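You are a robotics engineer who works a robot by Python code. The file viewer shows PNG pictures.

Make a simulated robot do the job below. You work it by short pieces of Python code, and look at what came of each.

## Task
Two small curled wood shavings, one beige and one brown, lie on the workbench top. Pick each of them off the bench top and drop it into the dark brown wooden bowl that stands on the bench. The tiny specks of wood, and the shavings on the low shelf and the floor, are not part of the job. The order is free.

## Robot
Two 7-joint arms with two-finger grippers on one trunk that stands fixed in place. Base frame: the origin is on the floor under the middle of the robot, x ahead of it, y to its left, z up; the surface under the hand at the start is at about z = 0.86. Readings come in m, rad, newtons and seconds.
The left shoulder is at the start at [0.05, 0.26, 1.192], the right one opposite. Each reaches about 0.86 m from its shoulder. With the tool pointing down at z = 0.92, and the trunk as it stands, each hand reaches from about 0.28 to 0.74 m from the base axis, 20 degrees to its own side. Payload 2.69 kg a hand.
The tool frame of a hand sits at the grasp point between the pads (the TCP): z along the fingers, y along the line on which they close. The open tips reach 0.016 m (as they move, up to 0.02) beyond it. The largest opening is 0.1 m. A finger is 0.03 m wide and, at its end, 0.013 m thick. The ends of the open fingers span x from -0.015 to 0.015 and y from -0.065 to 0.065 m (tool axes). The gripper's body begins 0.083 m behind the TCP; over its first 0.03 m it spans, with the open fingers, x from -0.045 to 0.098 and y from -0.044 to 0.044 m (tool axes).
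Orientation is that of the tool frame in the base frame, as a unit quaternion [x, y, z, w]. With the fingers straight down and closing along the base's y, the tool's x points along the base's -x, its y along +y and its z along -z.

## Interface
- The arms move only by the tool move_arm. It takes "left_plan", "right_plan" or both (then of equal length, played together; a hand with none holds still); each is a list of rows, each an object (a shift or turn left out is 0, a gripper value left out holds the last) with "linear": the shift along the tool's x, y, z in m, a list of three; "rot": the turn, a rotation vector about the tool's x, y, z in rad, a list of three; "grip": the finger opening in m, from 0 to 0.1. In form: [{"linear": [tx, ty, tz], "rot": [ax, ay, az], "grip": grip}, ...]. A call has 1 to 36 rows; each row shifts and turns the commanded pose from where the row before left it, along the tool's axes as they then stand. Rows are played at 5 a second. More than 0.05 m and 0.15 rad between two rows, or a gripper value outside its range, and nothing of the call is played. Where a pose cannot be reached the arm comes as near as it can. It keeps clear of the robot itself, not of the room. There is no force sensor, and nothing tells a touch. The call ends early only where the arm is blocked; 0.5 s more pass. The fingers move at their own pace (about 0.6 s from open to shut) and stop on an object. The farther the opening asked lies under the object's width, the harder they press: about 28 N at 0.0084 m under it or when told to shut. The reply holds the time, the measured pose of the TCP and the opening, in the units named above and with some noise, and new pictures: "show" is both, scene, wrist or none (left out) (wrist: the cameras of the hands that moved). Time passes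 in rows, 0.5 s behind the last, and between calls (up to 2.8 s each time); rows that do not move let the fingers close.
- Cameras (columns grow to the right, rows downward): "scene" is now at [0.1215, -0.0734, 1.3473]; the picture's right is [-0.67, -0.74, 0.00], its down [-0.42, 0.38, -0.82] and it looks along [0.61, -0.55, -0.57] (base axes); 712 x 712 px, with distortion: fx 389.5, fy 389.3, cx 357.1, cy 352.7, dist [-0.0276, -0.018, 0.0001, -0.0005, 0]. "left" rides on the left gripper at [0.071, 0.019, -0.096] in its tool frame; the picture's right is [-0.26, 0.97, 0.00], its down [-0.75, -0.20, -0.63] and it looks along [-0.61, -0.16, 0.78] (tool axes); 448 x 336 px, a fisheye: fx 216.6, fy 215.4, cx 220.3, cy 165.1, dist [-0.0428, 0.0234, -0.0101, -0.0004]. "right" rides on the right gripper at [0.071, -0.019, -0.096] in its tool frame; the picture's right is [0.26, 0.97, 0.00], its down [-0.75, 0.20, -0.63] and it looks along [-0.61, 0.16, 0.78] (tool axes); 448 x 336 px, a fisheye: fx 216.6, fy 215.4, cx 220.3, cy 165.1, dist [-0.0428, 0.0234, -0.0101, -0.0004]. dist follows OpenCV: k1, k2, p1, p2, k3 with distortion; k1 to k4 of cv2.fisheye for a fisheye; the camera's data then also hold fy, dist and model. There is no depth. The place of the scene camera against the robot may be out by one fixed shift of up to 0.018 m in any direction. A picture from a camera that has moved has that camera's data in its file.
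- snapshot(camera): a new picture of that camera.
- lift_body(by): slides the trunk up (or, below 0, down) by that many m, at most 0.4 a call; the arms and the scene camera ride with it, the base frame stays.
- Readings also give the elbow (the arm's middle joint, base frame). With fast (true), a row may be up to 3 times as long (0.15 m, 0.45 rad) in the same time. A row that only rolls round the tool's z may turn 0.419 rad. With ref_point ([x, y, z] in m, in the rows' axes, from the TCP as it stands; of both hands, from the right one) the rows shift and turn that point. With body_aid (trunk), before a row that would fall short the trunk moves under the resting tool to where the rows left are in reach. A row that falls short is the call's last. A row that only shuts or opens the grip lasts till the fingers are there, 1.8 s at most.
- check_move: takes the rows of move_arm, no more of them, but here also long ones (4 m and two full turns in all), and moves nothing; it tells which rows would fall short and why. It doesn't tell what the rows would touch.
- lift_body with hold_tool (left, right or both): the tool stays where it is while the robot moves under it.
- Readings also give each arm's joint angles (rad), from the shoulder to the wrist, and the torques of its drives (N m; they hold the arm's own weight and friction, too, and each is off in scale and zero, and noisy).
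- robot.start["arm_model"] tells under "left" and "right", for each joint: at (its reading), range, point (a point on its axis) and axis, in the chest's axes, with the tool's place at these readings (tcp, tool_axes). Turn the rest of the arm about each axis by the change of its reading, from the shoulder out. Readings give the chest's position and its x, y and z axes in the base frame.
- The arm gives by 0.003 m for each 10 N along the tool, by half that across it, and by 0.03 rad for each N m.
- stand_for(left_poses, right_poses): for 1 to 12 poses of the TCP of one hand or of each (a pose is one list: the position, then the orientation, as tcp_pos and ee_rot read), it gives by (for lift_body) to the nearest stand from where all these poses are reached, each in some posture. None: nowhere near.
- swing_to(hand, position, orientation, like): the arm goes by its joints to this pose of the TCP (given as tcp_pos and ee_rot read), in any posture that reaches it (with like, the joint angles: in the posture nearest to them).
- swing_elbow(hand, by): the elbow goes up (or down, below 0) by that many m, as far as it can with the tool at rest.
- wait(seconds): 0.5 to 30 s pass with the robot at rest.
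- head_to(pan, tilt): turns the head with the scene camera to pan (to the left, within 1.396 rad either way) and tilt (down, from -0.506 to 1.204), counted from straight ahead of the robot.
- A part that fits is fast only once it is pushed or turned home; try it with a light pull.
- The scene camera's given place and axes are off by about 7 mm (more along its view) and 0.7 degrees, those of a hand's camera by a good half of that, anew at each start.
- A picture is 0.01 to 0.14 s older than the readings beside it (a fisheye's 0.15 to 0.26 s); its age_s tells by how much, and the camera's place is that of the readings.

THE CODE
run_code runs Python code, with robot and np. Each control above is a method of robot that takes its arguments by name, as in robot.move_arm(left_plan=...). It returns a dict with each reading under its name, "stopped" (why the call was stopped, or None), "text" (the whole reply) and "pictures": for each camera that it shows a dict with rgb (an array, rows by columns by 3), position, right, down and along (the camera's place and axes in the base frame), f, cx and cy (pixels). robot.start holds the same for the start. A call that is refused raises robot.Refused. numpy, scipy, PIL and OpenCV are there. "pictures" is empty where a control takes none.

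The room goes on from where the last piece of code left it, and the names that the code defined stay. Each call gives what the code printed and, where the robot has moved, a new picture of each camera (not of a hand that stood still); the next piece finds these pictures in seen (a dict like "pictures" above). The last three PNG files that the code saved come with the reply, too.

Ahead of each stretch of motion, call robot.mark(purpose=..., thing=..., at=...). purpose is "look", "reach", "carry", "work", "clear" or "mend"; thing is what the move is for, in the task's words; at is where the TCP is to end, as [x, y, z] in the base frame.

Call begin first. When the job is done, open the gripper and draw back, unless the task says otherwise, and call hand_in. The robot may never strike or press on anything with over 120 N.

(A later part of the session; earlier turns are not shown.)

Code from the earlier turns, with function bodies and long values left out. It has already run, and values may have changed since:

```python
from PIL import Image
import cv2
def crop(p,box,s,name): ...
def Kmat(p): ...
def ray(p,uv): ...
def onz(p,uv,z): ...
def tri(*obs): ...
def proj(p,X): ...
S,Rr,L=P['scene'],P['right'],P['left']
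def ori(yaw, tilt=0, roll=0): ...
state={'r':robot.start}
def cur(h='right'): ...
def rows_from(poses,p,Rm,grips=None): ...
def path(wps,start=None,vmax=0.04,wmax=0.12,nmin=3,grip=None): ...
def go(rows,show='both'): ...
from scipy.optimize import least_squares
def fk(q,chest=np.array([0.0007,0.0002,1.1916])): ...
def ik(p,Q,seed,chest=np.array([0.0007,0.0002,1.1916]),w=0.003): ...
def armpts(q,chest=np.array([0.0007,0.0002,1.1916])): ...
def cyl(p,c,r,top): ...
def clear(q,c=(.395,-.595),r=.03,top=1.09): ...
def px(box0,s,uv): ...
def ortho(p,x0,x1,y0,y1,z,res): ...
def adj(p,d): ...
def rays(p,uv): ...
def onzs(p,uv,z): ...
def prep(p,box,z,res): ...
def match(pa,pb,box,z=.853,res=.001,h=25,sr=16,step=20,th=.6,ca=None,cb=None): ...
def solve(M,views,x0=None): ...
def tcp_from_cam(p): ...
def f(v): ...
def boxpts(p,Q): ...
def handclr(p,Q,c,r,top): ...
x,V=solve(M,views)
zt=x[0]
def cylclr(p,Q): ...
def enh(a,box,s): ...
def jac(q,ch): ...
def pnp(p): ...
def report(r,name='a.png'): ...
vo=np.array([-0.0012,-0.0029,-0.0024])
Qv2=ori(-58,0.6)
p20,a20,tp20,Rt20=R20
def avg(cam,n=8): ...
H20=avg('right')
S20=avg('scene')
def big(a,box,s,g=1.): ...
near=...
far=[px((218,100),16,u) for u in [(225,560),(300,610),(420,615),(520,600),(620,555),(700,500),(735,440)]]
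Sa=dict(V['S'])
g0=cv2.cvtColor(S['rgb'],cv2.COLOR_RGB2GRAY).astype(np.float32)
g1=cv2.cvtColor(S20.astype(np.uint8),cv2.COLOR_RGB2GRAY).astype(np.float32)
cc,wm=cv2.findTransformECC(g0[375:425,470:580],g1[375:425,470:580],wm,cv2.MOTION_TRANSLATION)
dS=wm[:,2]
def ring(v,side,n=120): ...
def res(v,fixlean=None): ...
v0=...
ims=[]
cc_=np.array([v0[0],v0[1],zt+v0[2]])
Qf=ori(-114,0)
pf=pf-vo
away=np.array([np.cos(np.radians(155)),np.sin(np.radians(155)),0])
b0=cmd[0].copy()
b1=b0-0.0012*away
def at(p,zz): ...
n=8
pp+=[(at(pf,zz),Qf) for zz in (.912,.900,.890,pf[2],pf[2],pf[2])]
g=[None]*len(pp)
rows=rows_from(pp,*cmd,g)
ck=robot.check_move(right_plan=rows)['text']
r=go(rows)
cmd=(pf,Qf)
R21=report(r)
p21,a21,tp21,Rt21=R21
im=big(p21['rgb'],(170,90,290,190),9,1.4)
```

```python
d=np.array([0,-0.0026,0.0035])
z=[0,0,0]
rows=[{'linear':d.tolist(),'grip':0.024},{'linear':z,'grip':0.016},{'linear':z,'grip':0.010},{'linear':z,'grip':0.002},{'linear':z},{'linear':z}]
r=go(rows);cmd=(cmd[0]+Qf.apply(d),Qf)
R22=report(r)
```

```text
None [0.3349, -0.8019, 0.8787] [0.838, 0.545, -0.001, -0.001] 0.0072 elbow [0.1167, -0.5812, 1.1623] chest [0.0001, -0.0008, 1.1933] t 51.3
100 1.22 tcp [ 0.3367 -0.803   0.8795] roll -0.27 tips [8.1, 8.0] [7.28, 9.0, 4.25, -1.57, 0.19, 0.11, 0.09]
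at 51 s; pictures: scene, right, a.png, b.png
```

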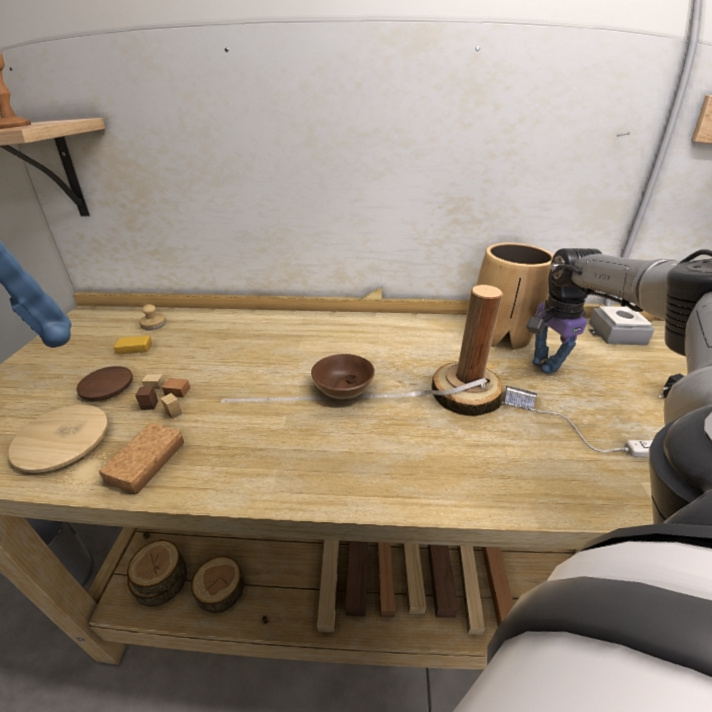

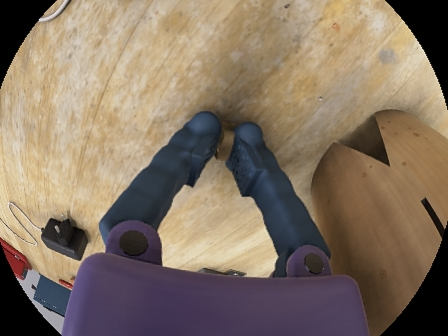

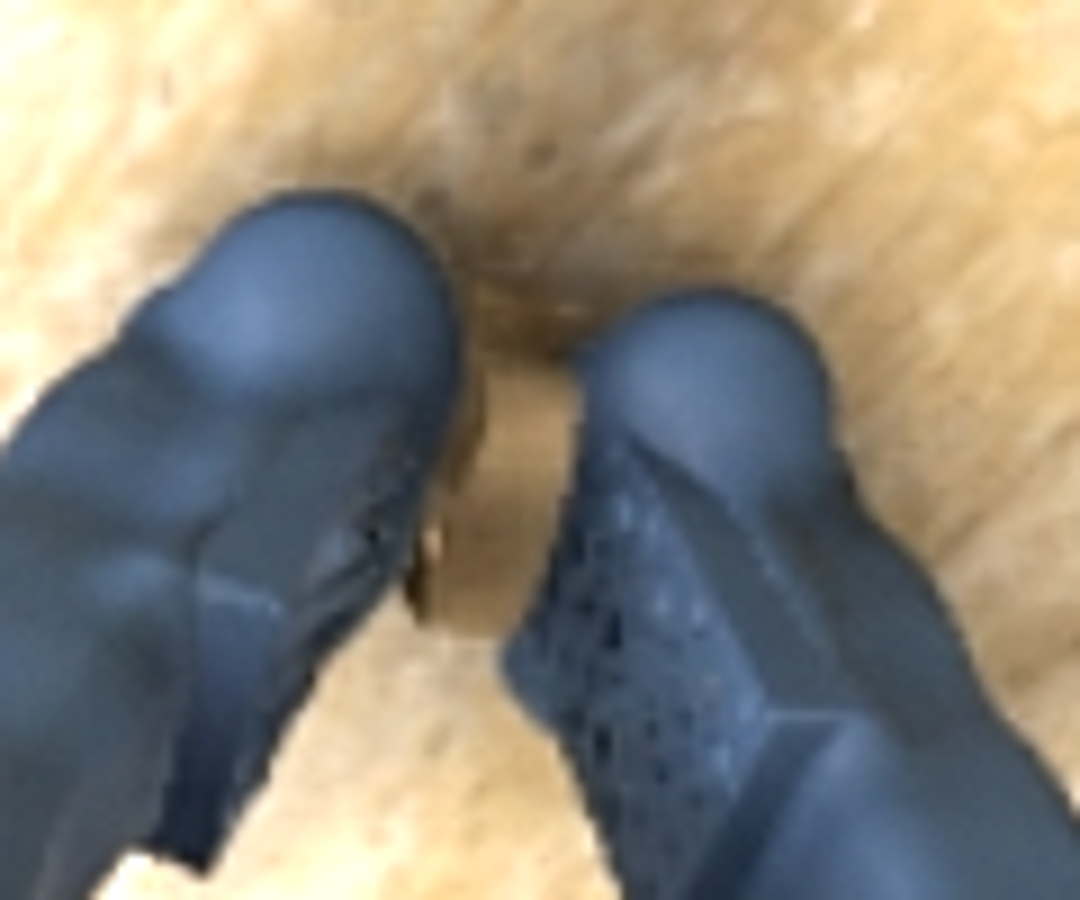

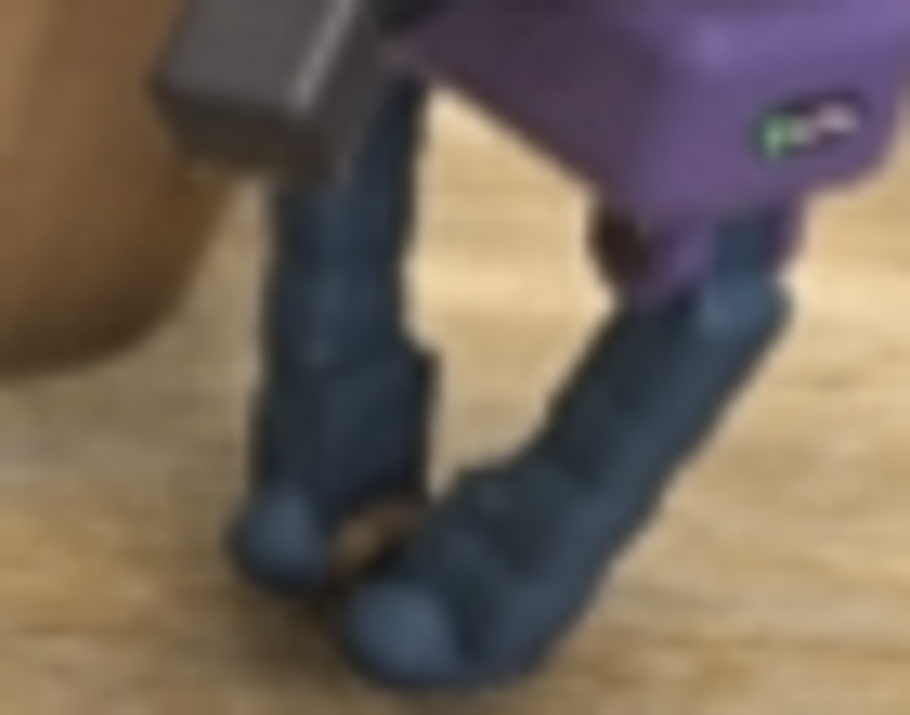

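```python
robot.mark(purpose='carry',thing='beige wood shaving',at=[0.567,-0.443,0.908])
cmd=(np.array([0.3358,-0.8024,0.879]),Qf)
w1=[([.333,-.799,.905],Qf),([.312,-.782,.97],ori(-105,0))]
w2=[([.278,-.715,1.085],ori(-88,4)),([.298,-.56,1.14],ori(-68,3)),([.46,-.455,1.085],ori(-58,0)),([.560,-.444,.975],ori(-55)),([.567,-.443,.908],ori(-55))]
rows,poses=path(w1,start=cmd,vmax=.025)
rows2,poses2=path(w2,start=poses[-1],vmax=.042)
ck=robot.check_move(right_plan=rows+rows2)['text'];print(len(rows),len(rows2),ck)
q=np.array(state['r']['right_joint angles']);o=[]
for p,Q in poses+poses2:
    q,e=ik(p,Q,q);o.append((clear(q,(.397,-.609),.03,1.08),handclr(p,Q,(.397,-.609),.03,1.08),cylclr(p,Q)))
print(np.array(o).round(3).T)
if 'every row' in ck:
    r=go(rows);cmd=poses[-1]
    p=robot.snapshot(camera='right')['pictures']['right'];crop(p,(170,90,290,190),9,'a.png')
```

```text
6 20 every row is in reach
[[0.061 0.06  0.059 0.06  0.062 0.063 0.065 0.075 0.095 0.093 0.07  0.049 0.047 0.058 0.07  0.078 0.081 0.076 0.082 0.093 0.098 0.081 0.068 0.058 0.052 0.049]
 [0.075 0.074 0.07  0.068 0.068 0.068 0.07  0.074 0.092 0.098 0.076 0.054 0.048 0.053 0.063 0.073 0.077 0.074 0.086 0.1   0.119 0.135 0.151 0.158 0.16  0.161]
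 [0.022 0.025 0.03  0.037 0.043 0.047 0.054 0.075 0.112 0.146 0.175 0.208 0.241 0.268 0.285 0.293 0.297 0.3   0.302 0.3   0.297 0.296 0.297 0.299 0.3   0.3  ]]
None [0.3109, -0.7807, 0.9677] [0.792, 0.611, 0.0, 0.001] 0.0072 elbow [0.0534, -0.5918, 1.1973] chest [-0.0001, -0.0007, 1.1933] t 52.9
at 53 s; pictures: scene, right, a.png
```

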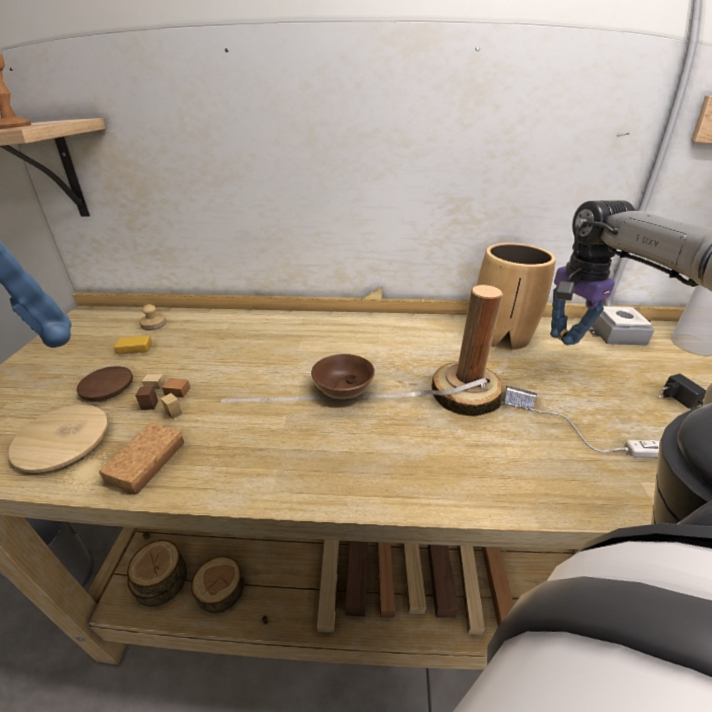

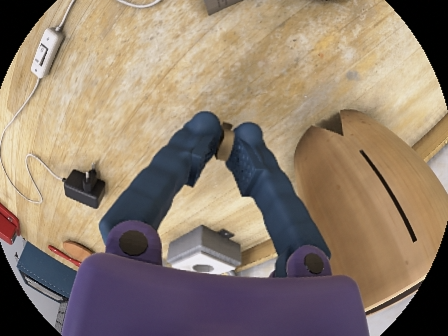

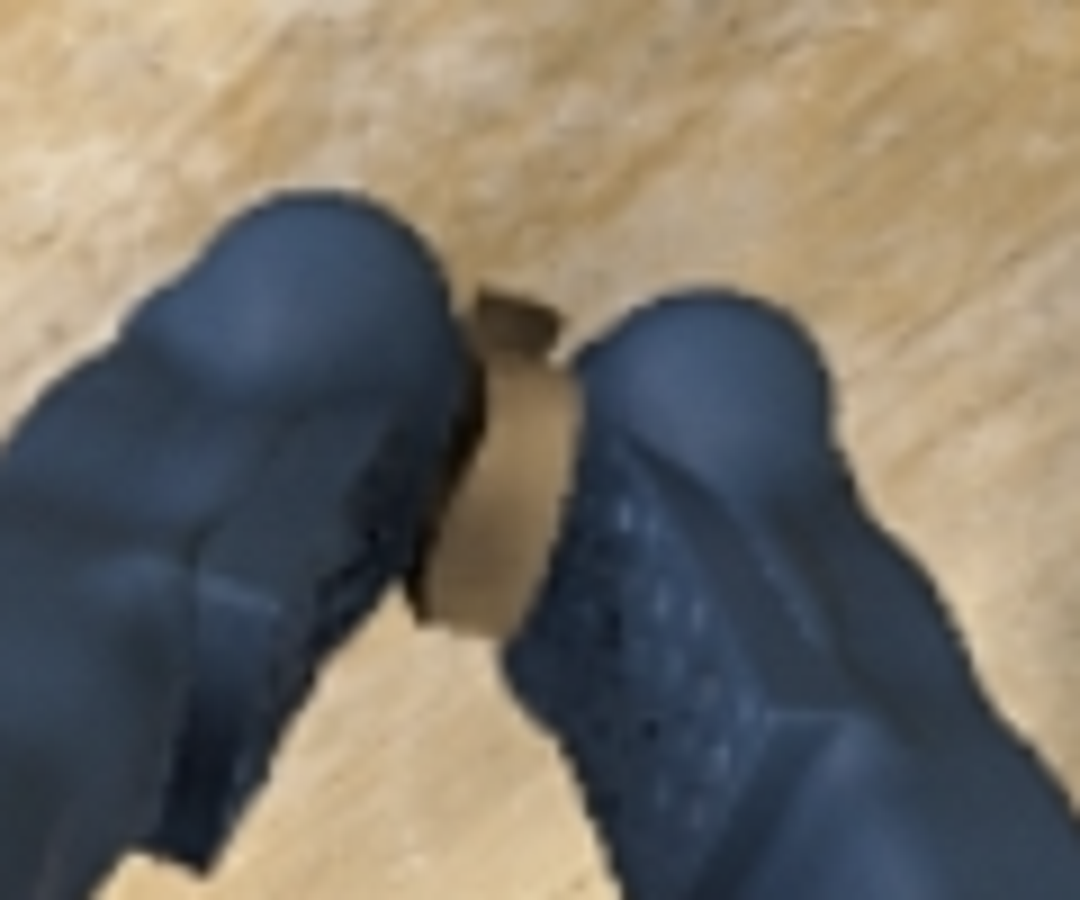

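```python
ck=robot.check_move(right_plan=rows2)['text'];print(ck)
if 'every row' in ck:
    r=go(rows2);cmd=poses2[-1]
    p=robot.snapshot(camera='right')['pictures']['right']
    Image.fromarray(big(p['rgb'],(120,40,330,210),5,1.7)).save('a.png')
    print(r['right_joint angles'])
```

```text
every row is in reach
None [0.5655, -0.4439, 0.9076] [0.461, 0.888, 0.001, -0.002] 0.0072 elbow [0.2521, -0.5099, 1.1121] chest [0.0005, 0.0013, 1.1928] t 57.2
[1.157, 0.915, -1.138, 1.239, -1.833, 1.581, -1.915]
at 57 s; pictures: scene, right, a.png
```

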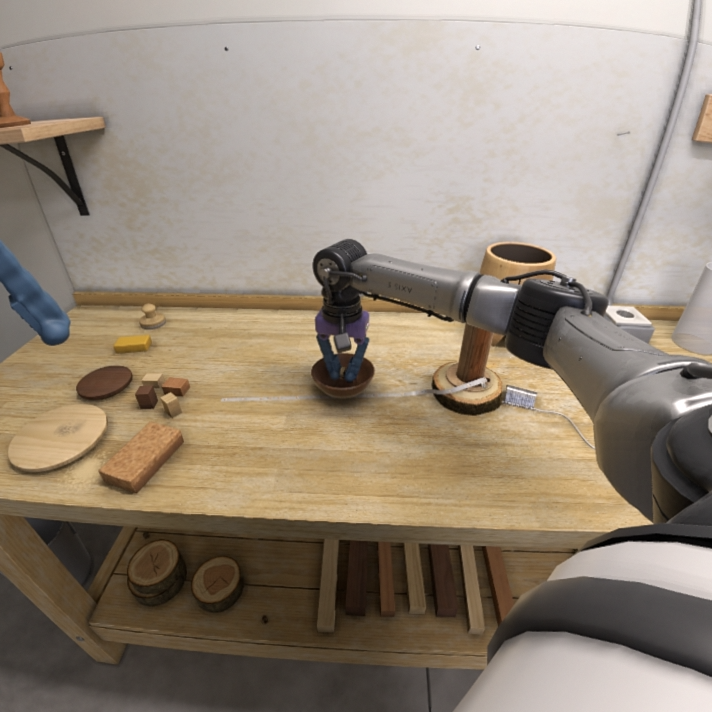

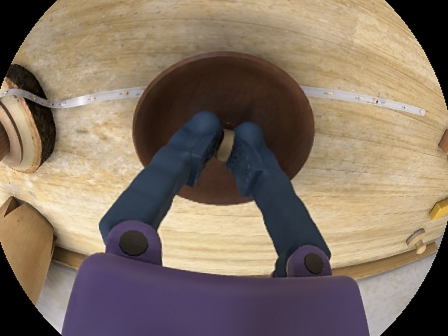

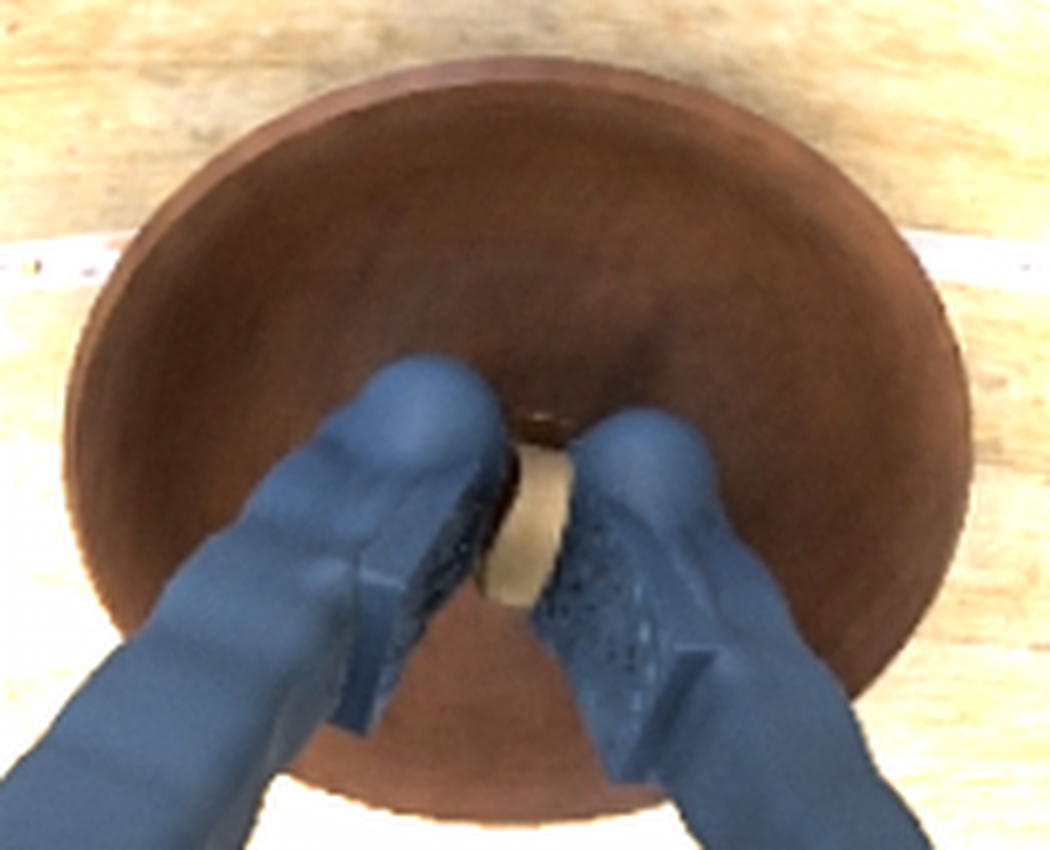

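```python
Qo=ori(-55)
rows,poses=path([([.565,-.441,.965],Qo),([.535,-.405,1.04],Qo)],start=cmd,vmax=.035)
rows[3]['grip']=0.08
rows=[{'linear':[0,0,0],'grip':0.034},{'linear':[0,0,0]},{'linear':[0,0,0]}]+rows+[{'linear':[0,0,0]}]
ck=robot.check_move(right_plan=rows)['text'];print(ck,[p[2].round(3) for p,_ in poses])
if 'every row' in ck:
    robot.mark(purpose='clear',thing='beige wood shaving',at=[.535,-.405,1.04])
    r=go(rows);cmd=poses[-1]
    p=robot.snapshot(camera='right')['pictures']['right']
    u=proj(adj(p,x[1:7]),[.567,-.443,.88])[0].astype(int)
    Image.fromarray(big(p['rgb'],(u[0]-60,u[1]-50,u[0]+60,u[1]+50),8,1.6)).save('a.png')
    crop(robot.snapshot(camera='scene')['pictures']['scene'],(295,340,395,410),10,'b.png')
```

```text
every row is in reach [np.float64(0.918), np.float64(0.938), np.float64(0.966), np.float64(0.992), np.float64(1.017), np.float64(1.033), np.float64(1.04)]
None [0.5327, -0.4029, 1.0395] [0.462, 0.887, -0.003, 0.0] 0.0797 elbow [0.2498, -0.5247, 1.1556] chest [0.0004, 0.0013, 1.1928] t 60.3
at 60 s; pictures: scene, right, a.png, b.png
```

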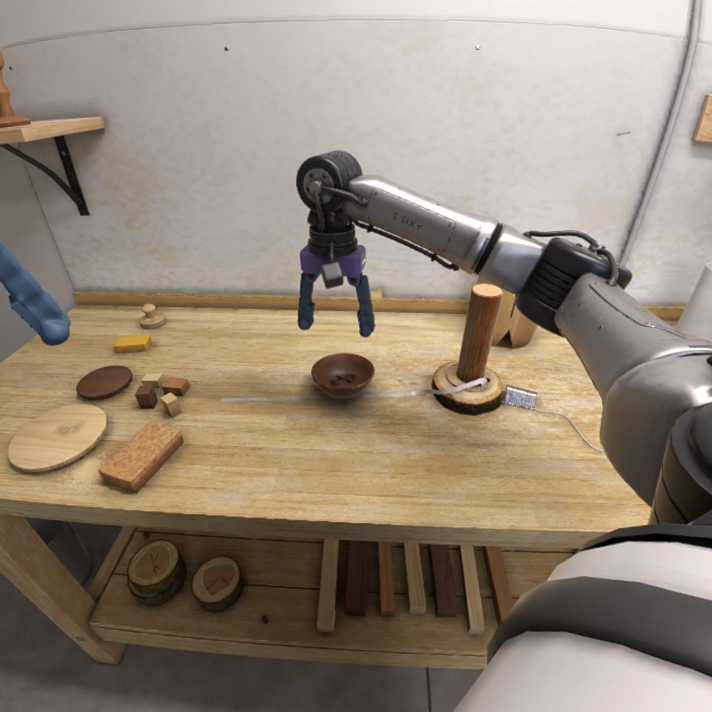

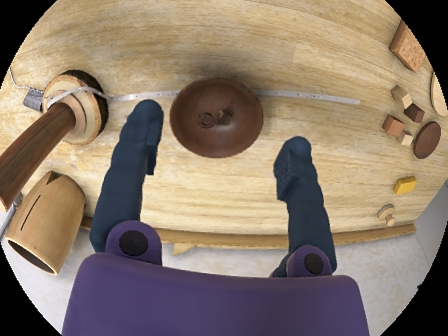

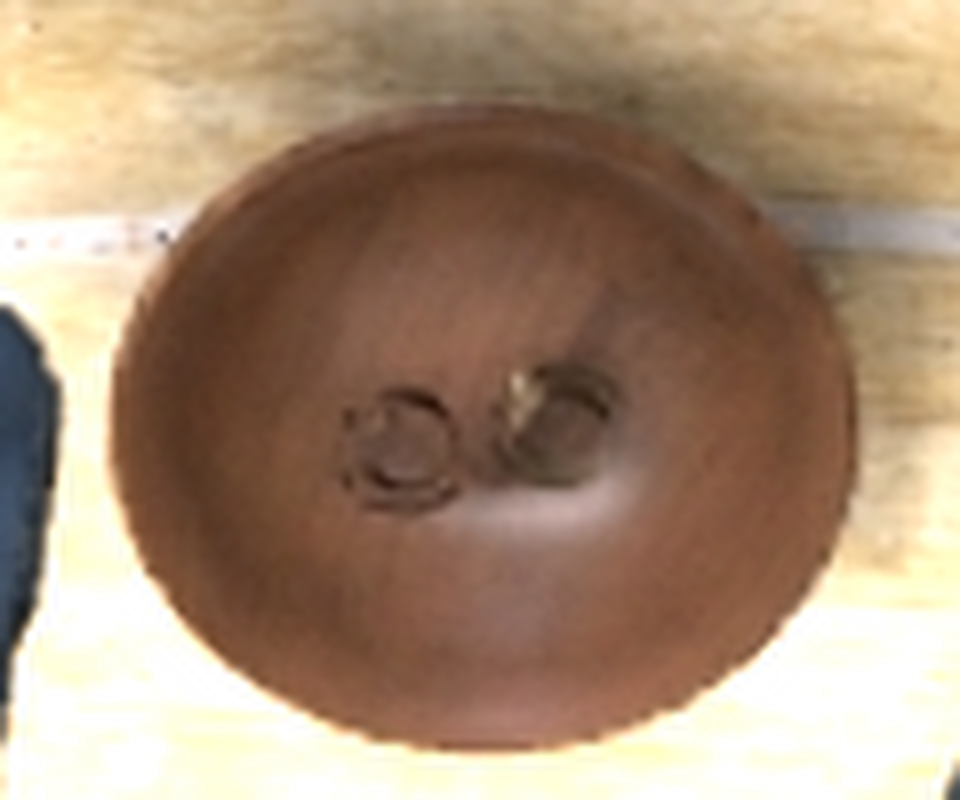

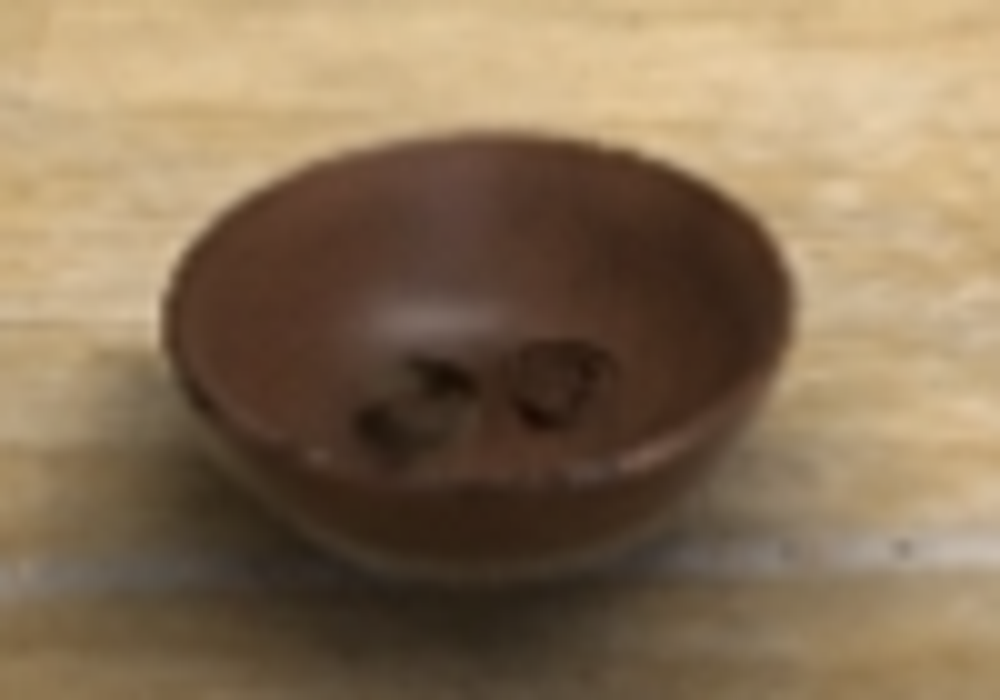

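Request:
hand_in()

```text
Handed in.
```

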